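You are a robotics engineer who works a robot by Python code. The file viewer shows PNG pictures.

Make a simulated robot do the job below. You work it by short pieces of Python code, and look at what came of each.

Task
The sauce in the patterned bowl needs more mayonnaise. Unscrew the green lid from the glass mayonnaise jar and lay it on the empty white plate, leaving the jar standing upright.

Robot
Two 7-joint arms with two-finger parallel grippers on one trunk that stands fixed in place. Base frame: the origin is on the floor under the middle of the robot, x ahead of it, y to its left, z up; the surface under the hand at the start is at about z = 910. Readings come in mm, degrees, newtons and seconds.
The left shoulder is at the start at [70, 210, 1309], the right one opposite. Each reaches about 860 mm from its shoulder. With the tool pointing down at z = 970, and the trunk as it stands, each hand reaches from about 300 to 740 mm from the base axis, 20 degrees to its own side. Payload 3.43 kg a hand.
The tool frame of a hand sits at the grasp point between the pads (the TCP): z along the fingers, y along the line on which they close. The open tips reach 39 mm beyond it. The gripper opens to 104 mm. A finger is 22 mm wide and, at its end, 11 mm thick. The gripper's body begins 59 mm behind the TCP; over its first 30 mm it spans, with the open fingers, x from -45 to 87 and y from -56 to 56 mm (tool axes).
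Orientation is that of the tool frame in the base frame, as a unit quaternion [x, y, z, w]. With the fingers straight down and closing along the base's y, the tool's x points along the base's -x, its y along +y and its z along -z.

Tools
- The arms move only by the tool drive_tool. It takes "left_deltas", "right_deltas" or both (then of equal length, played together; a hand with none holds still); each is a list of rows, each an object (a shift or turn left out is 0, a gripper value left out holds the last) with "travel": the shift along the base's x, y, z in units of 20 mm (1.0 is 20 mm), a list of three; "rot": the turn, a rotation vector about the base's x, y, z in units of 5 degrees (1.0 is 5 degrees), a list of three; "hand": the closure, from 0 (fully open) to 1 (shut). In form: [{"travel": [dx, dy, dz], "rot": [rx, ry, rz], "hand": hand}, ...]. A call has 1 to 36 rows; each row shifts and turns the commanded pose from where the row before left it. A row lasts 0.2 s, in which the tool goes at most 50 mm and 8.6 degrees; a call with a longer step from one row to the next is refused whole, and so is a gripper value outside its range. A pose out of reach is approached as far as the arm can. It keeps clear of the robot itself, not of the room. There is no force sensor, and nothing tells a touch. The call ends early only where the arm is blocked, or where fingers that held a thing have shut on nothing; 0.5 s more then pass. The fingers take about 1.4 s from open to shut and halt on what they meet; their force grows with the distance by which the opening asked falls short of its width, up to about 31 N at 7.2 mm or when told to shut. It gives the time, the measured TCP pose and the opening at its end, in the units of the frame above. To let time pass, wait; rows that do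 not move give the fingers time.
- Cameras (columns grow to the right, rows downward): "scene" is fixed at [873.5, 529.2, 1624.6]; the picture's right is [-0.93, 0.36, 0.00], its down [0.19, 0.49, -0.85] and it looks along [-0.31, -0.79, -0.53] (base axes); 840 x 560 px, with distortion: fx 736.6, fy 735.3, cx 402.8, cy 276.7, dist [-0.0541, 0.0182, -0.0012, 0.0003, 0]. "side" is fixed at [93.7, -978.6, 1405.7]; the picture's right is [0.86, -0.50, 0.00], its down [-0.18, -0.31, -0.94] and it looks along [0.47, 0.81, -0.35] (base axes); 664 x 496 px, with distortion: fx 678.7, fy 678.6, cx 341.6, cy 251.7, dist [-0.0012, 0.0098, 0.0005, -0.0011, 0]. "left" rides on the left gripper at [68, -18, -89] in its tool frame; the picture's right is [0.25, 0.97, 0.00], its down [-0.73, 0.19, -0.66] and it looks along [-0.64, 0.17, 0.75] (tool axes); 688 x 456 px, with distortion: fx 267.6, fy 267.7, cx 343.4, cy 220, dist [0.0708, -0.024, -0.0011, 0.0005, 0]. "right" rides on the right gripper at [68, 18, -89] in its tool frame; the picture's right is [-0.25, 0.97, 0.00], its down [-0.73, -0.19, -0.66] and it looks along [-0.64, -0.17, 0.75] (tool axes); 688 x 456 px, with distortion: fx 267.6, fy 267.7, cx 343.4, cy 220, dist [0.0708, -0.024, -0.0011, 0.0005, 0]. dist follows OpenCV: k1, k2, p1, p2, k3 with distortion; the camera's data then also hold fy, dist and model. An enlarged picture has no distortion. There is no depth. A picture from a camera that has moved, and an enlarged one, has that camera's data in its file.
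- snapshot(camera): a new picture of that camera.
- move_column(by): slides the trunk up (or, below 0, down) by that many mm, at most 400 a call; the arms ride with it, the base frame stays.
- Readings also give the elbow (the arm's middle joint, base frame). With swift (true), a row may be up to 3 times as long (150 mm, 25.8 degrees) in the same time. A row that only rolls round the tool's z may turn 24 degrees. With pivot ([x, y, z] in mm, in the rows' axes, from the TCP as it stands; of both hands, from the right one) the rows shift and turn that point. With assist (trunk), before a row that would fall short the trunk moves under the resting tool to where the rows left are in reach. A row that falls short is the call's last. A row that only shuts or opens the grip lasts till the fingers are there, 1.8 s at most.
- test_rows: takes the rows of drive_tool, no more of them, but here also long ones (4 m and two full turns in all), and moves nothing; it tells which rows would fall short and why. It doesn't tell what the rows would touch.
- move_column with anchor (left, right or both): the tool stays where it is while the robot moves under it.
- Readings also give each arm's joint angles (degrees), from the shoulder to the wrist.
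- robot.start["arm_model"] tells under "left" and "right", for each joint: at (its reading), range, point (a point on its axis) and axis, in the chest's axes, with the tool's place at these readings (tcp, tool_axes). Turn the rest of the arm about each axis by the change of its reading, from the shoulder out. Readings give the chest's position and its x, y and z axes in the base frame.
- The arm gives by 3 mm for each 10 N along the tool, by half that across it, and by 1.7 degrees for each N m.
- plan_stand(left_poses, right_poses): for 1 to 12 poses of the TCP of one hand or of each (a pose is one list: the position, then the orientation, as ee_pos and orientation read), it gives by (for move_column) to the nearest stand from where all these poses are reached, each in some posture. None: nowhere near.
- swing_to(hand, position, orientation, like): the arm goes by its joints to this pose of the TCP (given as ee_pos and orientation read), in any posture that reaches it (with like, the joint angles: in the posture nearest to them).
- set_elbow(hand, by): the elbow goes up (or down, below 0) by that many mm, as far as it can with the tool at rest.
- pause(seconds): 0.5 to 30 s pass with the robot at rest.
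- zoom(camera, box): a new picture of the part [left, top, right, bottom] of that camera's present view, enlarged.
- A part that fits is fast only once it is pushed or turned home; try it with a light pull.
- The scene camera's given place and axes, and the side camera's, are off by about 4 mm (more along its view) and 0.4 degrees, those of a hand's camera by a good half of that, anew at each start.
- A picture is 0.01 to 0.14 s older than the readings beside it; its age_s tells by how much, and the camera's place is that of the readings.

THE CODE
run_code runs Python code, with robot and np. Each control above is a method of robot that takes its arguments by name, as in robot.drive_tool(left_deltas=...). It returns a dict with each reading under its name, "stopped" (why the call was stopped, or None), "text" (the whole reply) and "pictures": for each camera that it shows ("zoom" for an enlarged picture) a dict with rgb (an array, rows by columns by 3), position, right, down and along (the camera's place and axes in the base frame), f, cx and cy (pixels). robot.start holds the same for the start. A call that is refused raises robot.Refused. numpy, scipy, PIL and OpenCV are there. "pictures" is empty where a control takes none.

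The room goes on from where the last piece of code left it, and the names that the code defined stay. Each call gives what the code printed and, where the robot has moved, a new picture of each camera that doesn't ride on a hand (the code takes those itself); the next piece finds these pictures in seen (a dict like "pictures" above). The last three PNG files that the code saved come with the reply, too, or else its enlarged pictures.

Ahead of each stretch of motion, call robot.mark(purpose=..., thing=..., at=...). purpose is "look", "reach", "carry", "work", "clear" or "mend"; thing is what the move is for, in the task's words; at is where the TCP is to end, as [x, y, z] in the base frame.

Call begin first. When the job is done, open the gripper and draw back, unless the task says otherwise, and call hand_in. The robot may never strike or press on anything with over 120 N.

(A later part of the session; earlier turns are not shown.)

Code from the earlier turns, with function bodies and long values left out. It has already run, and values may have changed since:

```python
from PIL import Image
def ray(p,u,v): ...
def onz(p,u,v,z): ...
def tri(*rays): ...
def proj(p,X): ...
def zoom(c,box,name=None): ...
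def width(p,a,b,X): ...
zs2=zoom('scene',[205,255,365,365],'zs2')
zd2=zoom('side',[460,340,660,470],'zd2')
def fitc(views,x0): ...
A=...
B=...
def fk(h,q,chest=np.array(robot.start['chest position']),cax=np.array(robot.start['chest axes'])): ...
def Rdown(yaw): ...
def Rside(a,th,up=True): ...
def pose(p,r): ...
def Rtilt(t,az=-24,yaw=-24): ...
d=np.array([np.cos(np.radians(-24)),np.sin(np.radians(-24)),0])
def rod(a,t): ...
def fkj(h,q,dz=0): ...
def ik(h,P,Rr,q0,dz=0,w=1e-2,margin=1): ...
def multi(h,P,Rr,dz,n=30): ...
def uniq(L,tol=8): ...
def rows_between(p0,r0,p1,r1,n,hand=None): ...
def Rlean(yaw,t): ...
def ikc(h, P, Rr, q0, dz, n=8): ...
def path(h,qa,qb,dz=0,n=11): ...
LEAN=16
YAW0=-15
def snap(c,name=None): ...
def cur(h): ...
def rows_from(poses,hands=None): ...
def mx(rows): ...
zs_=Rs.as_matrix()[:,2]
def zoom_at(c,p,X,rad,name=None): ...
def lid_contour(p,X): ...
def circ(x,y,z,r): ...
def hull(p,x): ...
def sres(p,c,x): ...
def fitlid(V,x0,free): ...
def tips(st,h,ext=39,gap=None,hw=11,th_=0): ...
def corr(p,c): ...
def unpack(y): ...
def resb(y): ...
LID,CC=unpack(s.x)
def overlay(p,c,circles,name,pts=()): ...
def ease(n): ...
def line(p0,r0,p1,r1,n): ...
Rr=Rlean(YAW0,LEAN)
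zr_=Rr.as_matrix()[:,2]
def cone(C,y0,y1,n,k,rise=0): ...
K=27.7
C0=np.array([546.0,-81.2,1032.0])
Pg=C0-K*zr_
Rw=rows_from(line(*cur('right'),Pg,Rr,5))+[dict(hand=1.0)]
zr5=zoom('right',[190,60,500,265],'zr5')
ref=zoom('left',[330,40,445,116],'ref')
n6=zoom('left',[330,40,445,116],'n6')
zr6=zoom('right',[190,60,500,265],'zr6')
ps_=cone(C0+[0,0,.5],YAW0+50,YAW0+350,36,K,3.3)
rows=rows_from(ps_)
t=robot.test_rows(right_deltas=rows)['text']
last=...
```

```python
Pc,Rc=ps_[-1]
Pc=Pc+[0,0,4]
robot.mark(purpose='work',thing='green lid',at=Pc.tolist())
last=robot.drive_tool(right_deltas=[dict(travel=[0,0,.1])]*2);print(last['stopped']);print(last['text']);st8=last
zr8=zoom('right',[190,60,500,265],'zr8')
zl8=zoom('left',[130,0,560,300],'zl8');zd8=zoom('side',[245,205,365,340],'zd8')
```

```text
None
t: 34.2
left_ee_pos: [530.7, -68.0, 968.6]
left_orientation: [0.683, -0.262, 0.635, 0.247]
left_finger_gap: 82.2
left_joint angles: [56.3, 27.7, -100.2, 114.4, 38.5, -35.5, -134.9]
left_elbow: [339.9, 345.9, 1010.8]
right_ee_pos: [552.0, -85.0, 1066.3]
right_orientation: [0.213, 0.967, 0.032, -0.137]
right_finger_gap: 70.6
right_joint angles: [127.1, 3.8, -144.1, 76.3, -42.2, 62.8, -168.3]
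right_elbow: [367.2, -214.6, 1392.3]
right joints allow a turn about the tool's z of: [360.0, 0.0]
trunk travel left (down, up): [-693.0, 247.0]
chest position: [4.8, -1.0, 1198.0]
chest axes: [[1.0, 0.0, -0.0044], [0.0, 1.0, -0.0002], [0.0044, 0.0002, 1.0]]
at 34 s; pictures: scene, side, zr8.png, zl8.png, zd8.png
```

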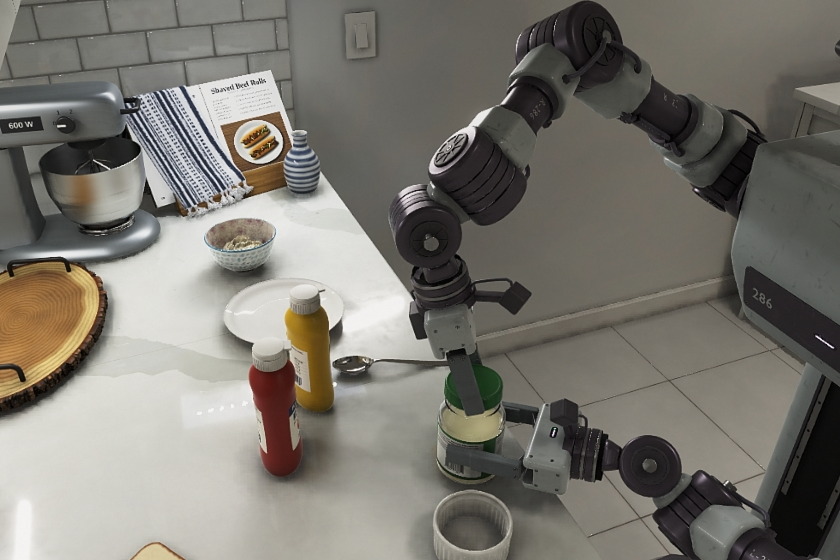

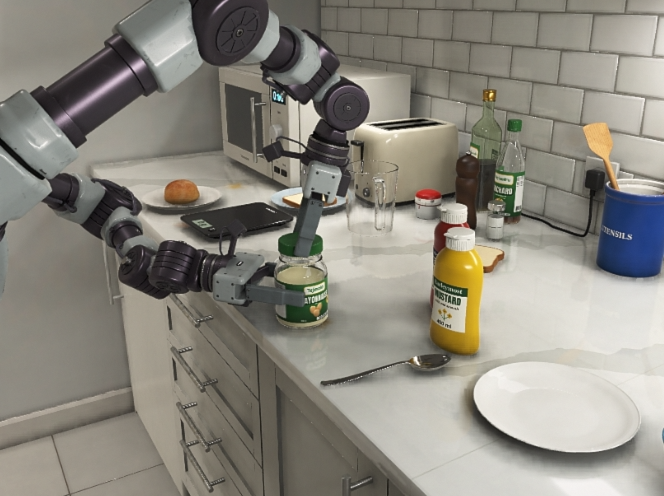

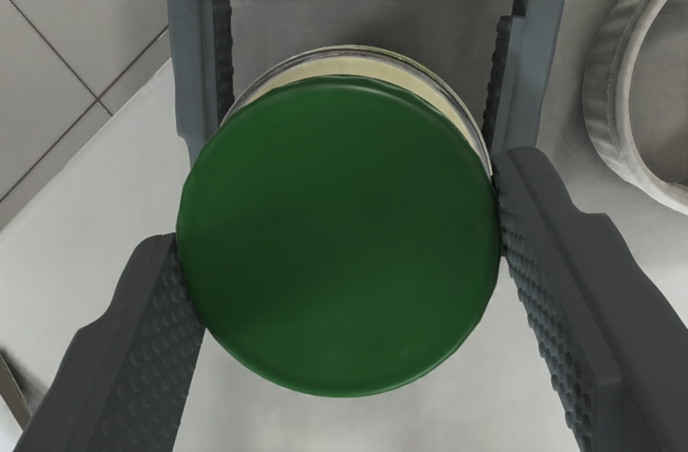

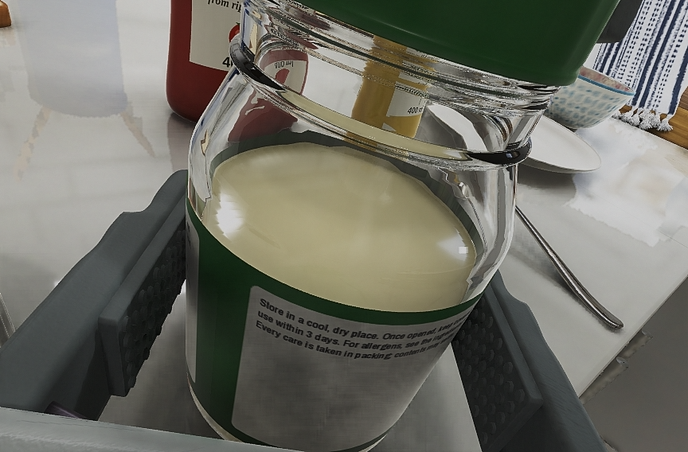

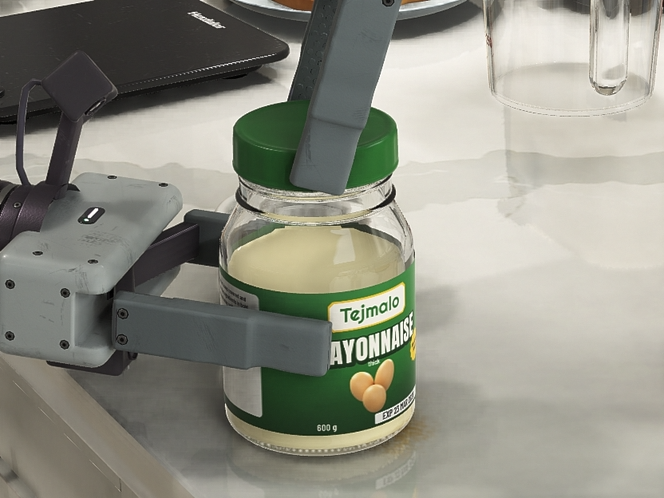

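```python
zs9=zoom('scene',[245,285,325,340],'zs9');zd9=zoom('side',[500,372,610,440],'zd9')
from scipy.interpolate import PchipInterpolator
PL=np.array([691.5,-486.8]);Cn=C0+[0,0,7.8]
Ce=np.r_[PL-11*d[:2],957]
W=np.array([Cn,Cn+[0,0,14],Cn+[0,-4,32],[548,-170,1078],[556,-290,1065],[600,-410,1025],[665,-474,982],Ce])
tt=[0,2,4,9,14,19,24,28]
f=PchipInterpolator(tt,W);fy=PchipInterpolator([0,2,4,25,27,28],[335,335,326,162,156,156])
ps_=[]
for i in range(29):
    r_=Rlean(float(fy(i)),LEAN);ps_.append((f(i)-K*r_.as_matrix()[:,2],r_))
rows=rows_from(ps_);print(mx(rows),min(np.hypot(*(f(i)[:2]-[698,-281])) for i in range(29)))
print(robot.test_rows(right_deltas=rows+[dict(travel=[0,0,-.6])]*3)['text'])
```

```text
(np.float64(27.9), np.float64(9.4)) 141.55603446161507
every row is in reach
at 34 s; pictures: scene, side, zs9.png, zd9.png
```

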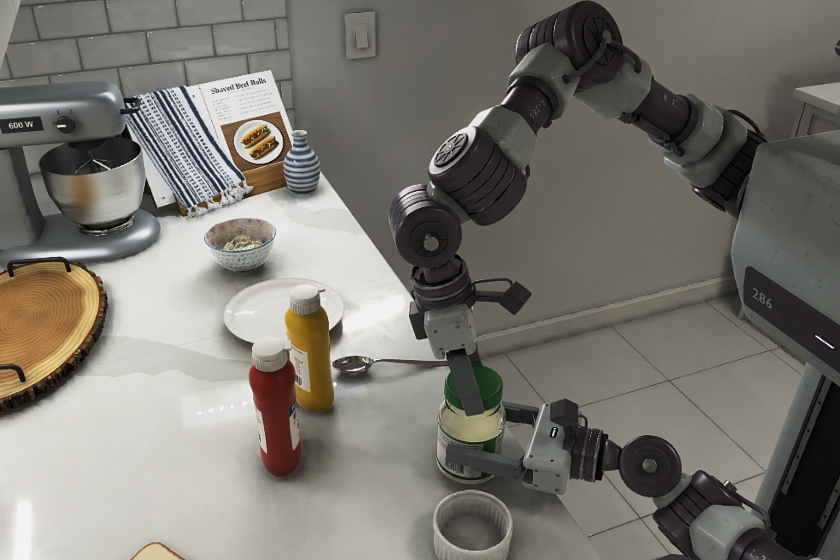

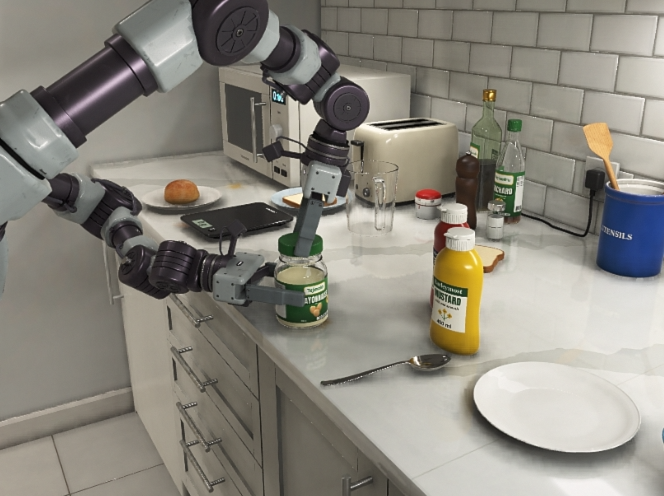

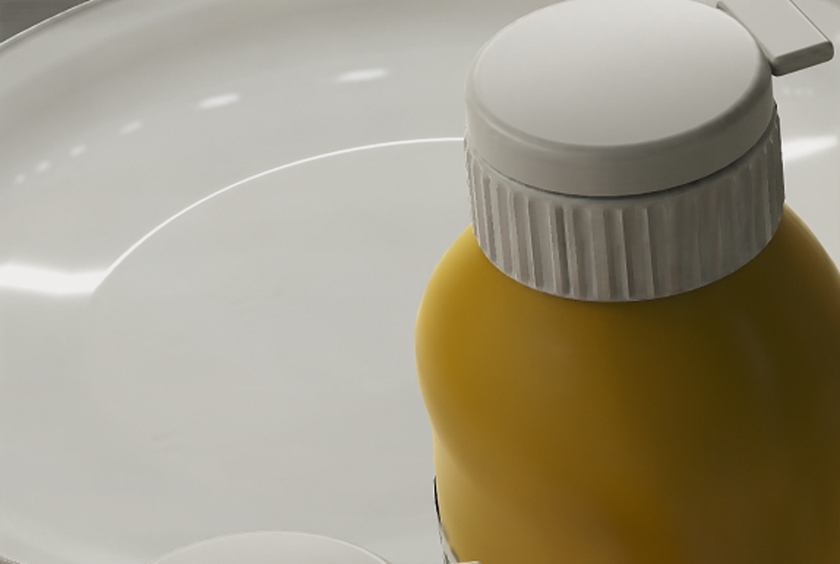

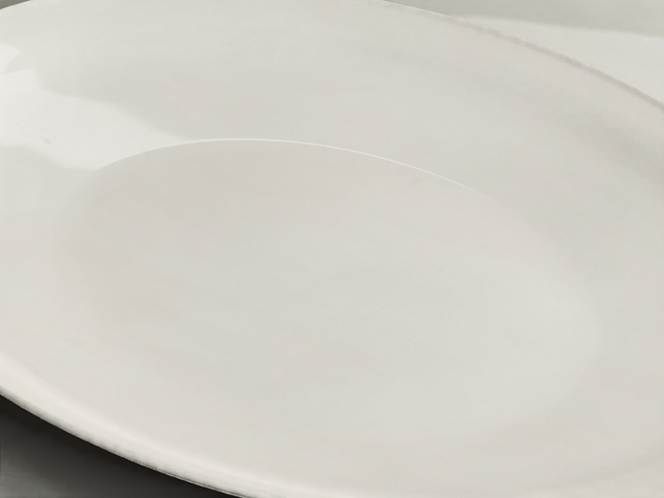

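```python
A2=[(92,295),(120,255),(160,224),(220,191),(290,164),(370,146),(460,139)]
B2=[(55,235),(97,169),(150,150),(200,141),(250,139),(320,145),(400,163),(470,189),(550,245),(598,325)]
print('well',fitc([(corr(zs9,CC['scene']),A2),(corr(zd9,CC['side']),B2)],[691,-487,915,55]))
print('rim',fitc([(corr(zs2,CC['scene']),A),(corr(zd2,CC['side']),B)],[691,-487,930,99]))
ps_=[]
for i in np.linspace(0,28,33):
    r_=Rlean(float(fy(i)),LEAN);ps_.append((f(i)-K*r_.as_matrix()[:,2],r_))
rows=rows_from(ps_);t=robot.test_rows(right_deltas=rows)['text'];print(mx(rows),t)
if t.startswith('every'):
    robot.mark(purpose='carry',thing='green lid',at=ps_[-1][0].tolist())
    last=robot.drive_tool(right_deltas=rows);print(last['stopped']);print(last['text']);st10=last
    print(ps_[-1][0],ps_[-1][1].as_quat())
    p10=snap('right');zd10=zoom('side',[470,320,650,460],'zd10');zs10=zoom('scene',[215,240,355,350],'zs10')
```

```text
well (array([ 692.4, -486.9,  916.5,   55.1]), np.float64(0.5811349301197101))
rim (array([ 691.7, -487.3,  930.7,   99.6]), np.float64(0.8242152462722007))
(np.float64(24.5), np.float64(8.3)) every row is in reach
None
t: 41.7
left_ee_pos: [531.8, -70.0, 968.5]
left_orientation: [0.683, -0.261, 0.636, 0.246]
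left_finger_gap: 82.2
left_joint angles: [56.3, 27.8, -100.1, 114.5, 38.5, -35.5, -134.9]
left_elbow: [338.0, 347.7, 1014.0]
right_ee_pos: [673.9, -479.9, 984.2]
right_orientation: [0.969, -0.204, 0.136, 0.03]
right_finger_gap: 70.6
right_joint angles: [104.1, 33.4, -127.6, 37.1, -65.4, 22.6, -56.9]
right_elbow: [377.3, -381.5, 1258.6]
right joints allow a turn about the tool's z of: [250.0, -130.0]
trunk travel left (down, up): [-693.0, 247.0]
chest position: [5.0, -1.8, 1198.3]
chest axes: [[1.0, 0.0, -0.0044], [0.0, 1.0, 0.001], [0.0044, -0.001, 1.0]]
[ 674.47593902 -479.22039971  983.62694898] [-0.96862834  0.20588831 -0.13613183 -0.02893571]
at 42 s; pictures: scene, side, right.png, zd10.png, zs10.png
```

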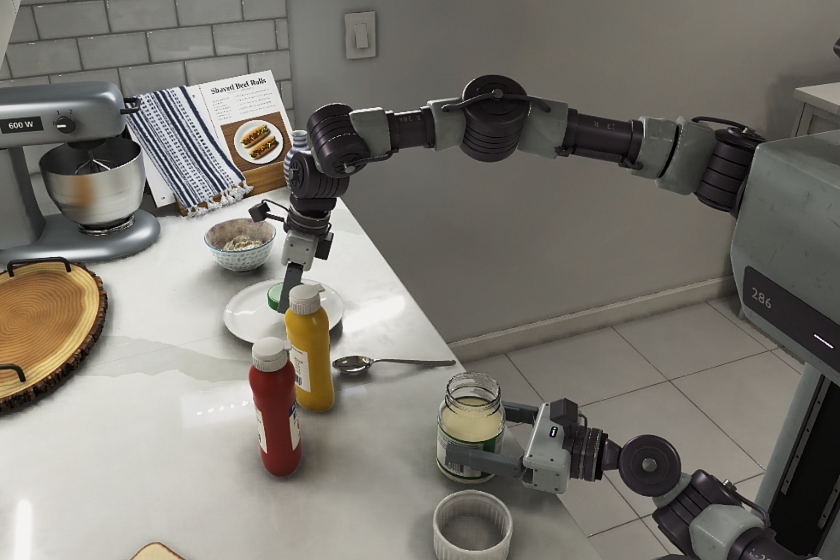

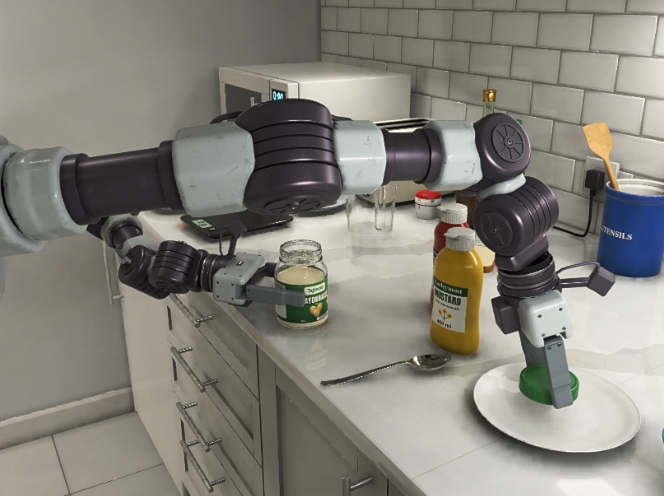

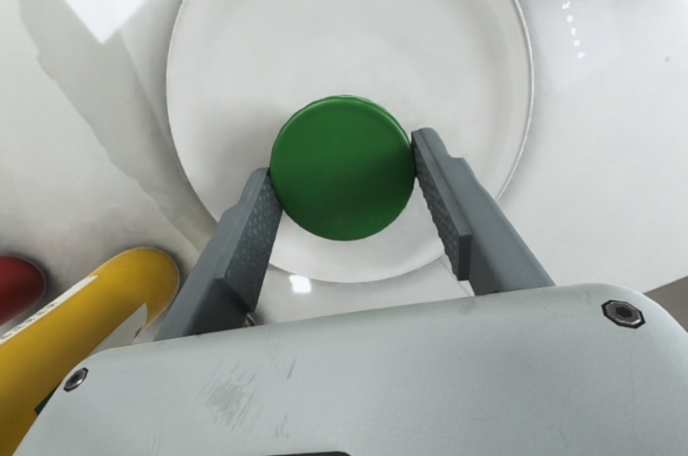

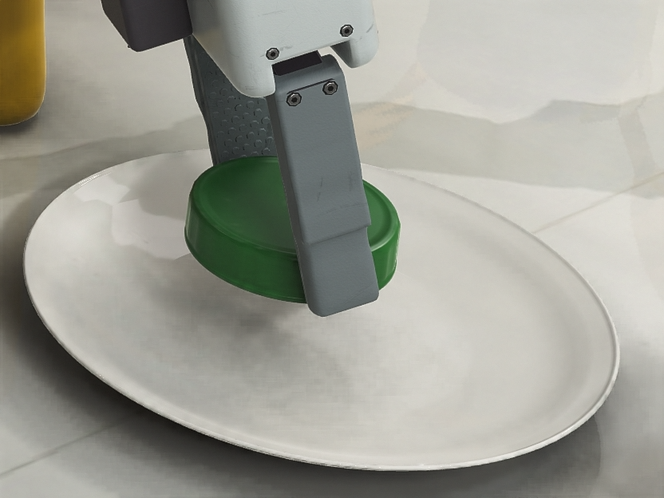

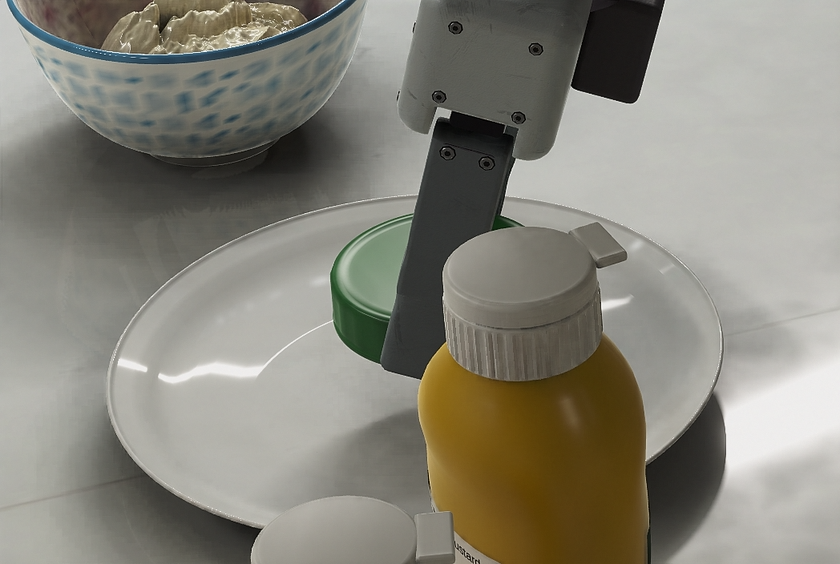

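```python
pc=corr(zd10,CC['side']);pc2=corr(zs10,CC['scene'])
lb,e=fitc([(pc,[(185,238),(196,259),(215,275),(260,295),(300,303),(385,286),(396,265)]),(pc2,[(333,322),(343,341),(362,356),(380,364)])],[681,-482,946,35]);print('lid bottom',lb,e)
drop=float(np.clip(lb[2]-916.5+0.5,29,31));print(drop)
P0,R0=ps_[-1];P1=P0-[0,0,drop]
robot.mark(purpose='carry',thing='green lid',at=P1.tolist())
last=robot.drive_tool(right_deltas=rows_from(line(P0,R0,P1,R0,6)));print(last['stopped']);print(last['text']);print(P1)
zr11=zoom('right',[190,60,500,265],'zr11');zd11=zoom('side',[495,360,605,440],'zd11');zs11=zoom('scene',[245,280,325,340],'zs11')
```

```text
lid bottom [ 682.5 -482.9  949.6   35.4] 0.10833715297658035
31.0
None
t: 43.2
left_ee_pos: [531.8, -70.1, 968.5]
left_orientation: [0.684, -0.262, 0.635, 0.246]
left_finger_gap: 82.2
left_joint angles: [56.2, 27.8, -100.1, 114.5, 38.5, -35.5, -134.9]
left_elbow: [338.0, 347.7, 1014.0]
right_ee_pos: [674.2, -480.1, 952.8]
right_orientation: [0.969, -0.204, 0.136, 0.03]
right_finger_gap: 70.6
right_joint angles: [100.8, 34.3, -126.1, 38.3, -62.6, 20.4, -55.6]
right_elbow: [376.2, -389.9, 1237.3]
right joints allow a turn about the tool's z of: [250.0, -130.0]
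trunk travel left (down, up): [-693.0, 247.0]
chest position: [5.2, -1.8, 1198.3]
chest axes: [[1.0, 0.0, -0.0046], [0.0, 1.0, 0.001], [0.0046, -0.001, 1.0]]
[ 674.47593902 -479.22039971  952.62694898]
at 43 s; pictures: scene, side, zr11.png, zd11.png, zs11.png
```

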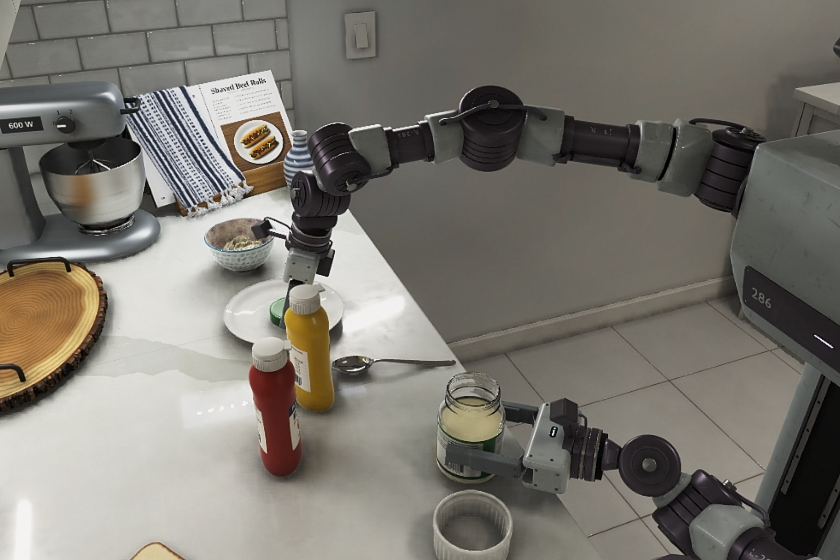

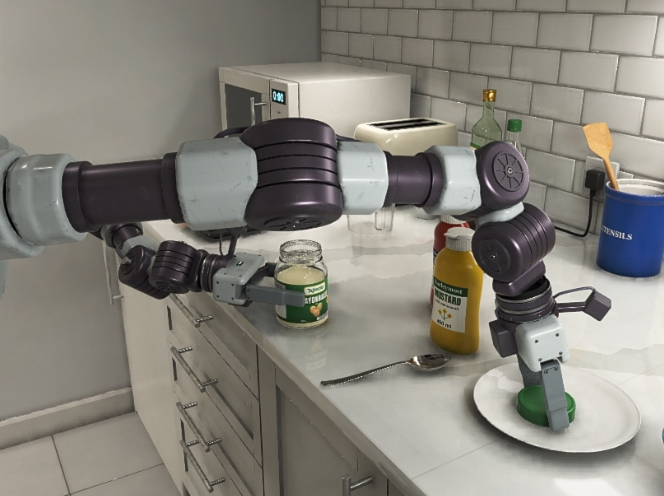

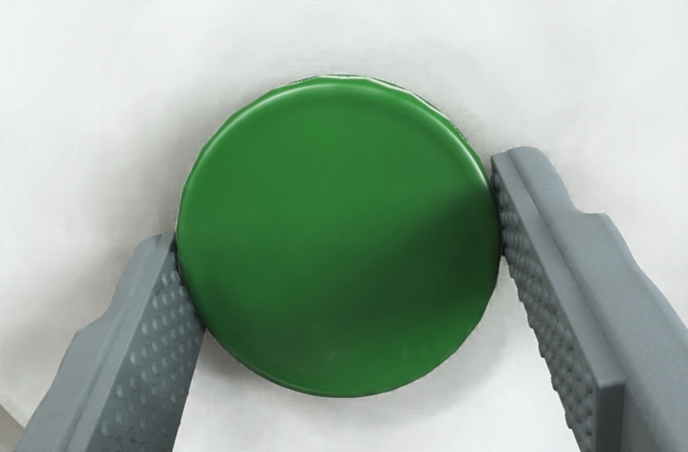

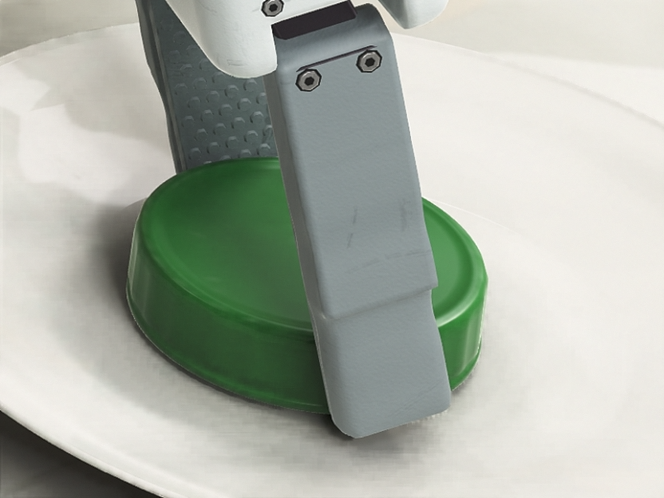

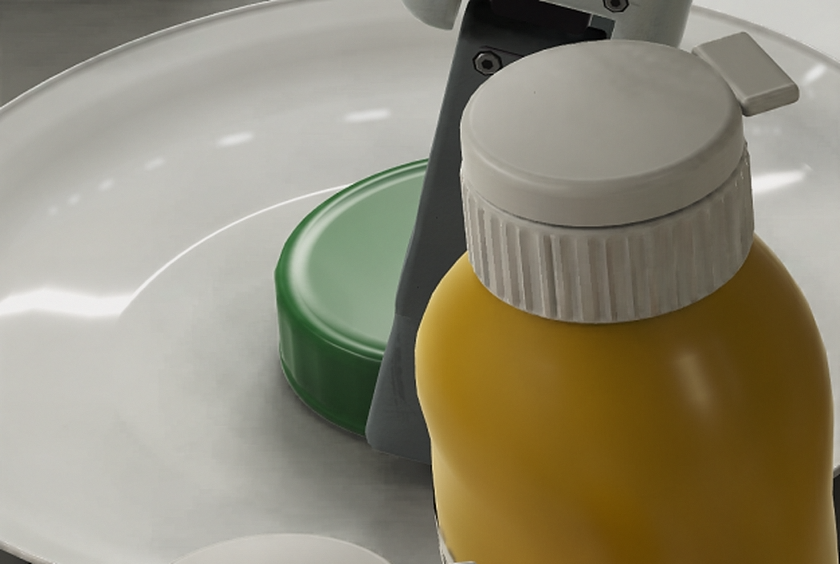

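```python
P2=P1-120*R0.as_matrix()[:,2]
pl,rl=cur('left');PL2=pl-115*zs_+[0,0,15]
n=8
Rw=[dict(hand=0.19)]+rows_from(line(P1,R0,P2,R0,n),[None,None]+[0.0]*(n-2))
L=[dict(hand=0.0)]+rows_from(line(pl,rl,PL2,rl,n))
t=robot.test_rows(left_deltas=L,right_deltas=Rw)['text'];print(t)
if t.startswith('every'):
    robot.mark(purpose='clear',thing='green lid and glass mayonnaise jar',at=P2.tolist())
    last=robot.drive_tool(left_deltas=L,right_deltas=Rw);print(last['stopped']);print(last['text'])
    zd12=zoom('side',[460,340,660,470],'zd12');zd13=zoom('side',[245,225,365,340],'zd13');zs13=zoom('scene',[390,355,560,560],'zs13')
```

```text
every row is in reach
None
t: 46.4
left_ee_pos: [445.4, 6.9, 990.3]
left_orientation: [0.684, -0.265, 0.635, 0.244]
left_finger_gap: 103.3
left_joint angles: [48.2, 41.5, -101.9, 137.0, 49.0, -35.5, -153.9]
left_elbow: [279.9, 420.7, 1002.7]
right_ee_pos: [642.7, -465.5, 1067.8]
right_orientation: [0.969, -0.204, 0.134, 0.029]
right_finger_gap: 104.0
right_joint angles: [116.1, 38.1, -124.0, 50.1, -76.0, 17.7, -55.0]
right_elbow: [344.6, -408.5, 1313.8]
left joints allow a turn about the tool's z of: [20.0, -320.0]
right joints allow a turn about the tool's z of: [230.0, -130.0]
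trunk travel left (down, up): [-693.0, 247.0]
chest position: [5.3, -1.1, 1199.0]
chest axes: [[1.0, 0.0, -0.0038], [0.0, 1.0, 0.0008], [0.0038, -0.0008, 1.0]]
at 46 s; pictures: scene, side, zd12.png, zd13.png, zs13.png
```

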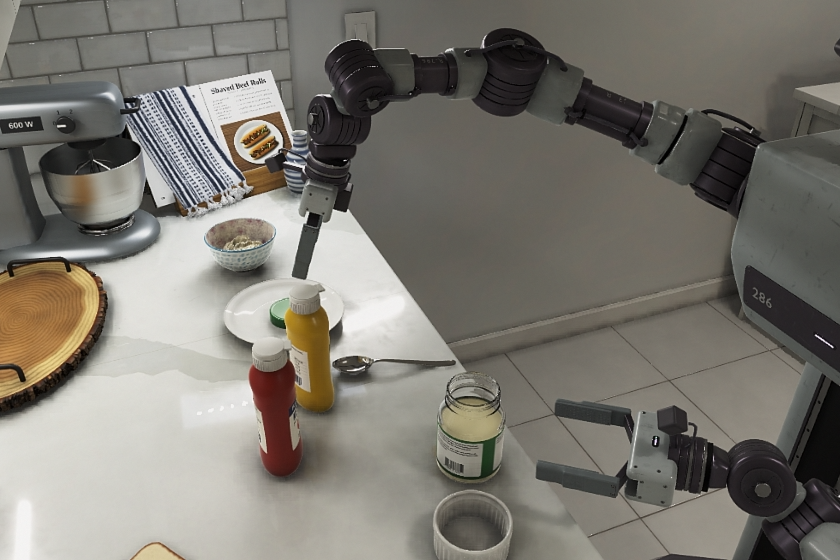

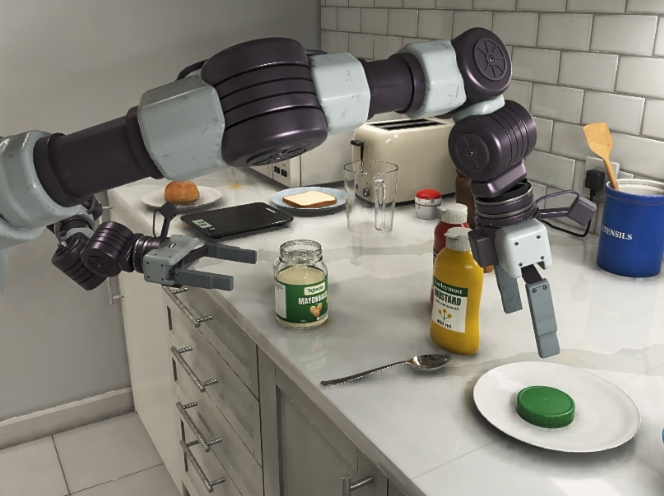

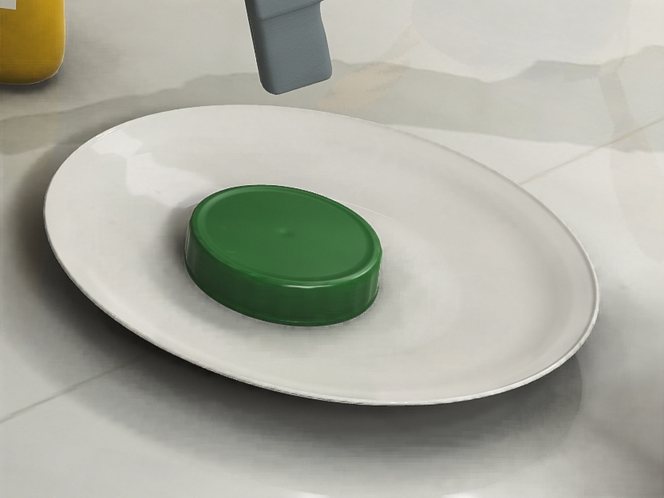

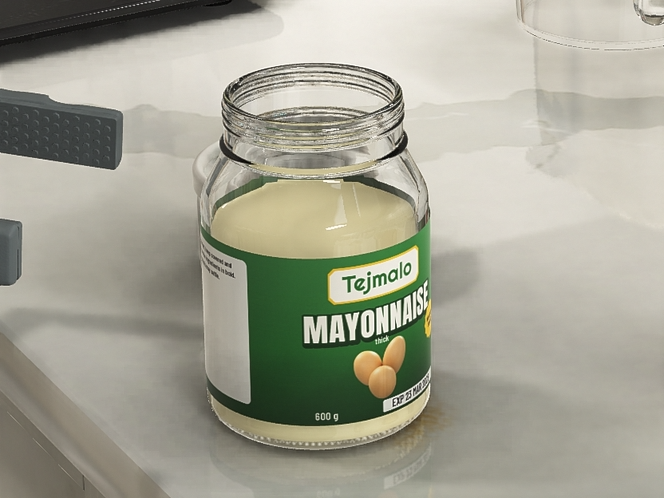

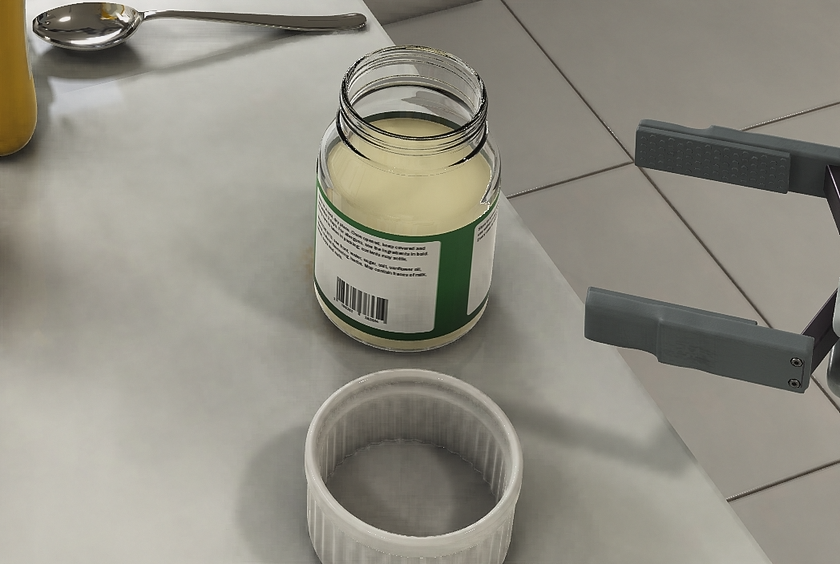

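Request:
hand_in()

```text
Handed in.
```

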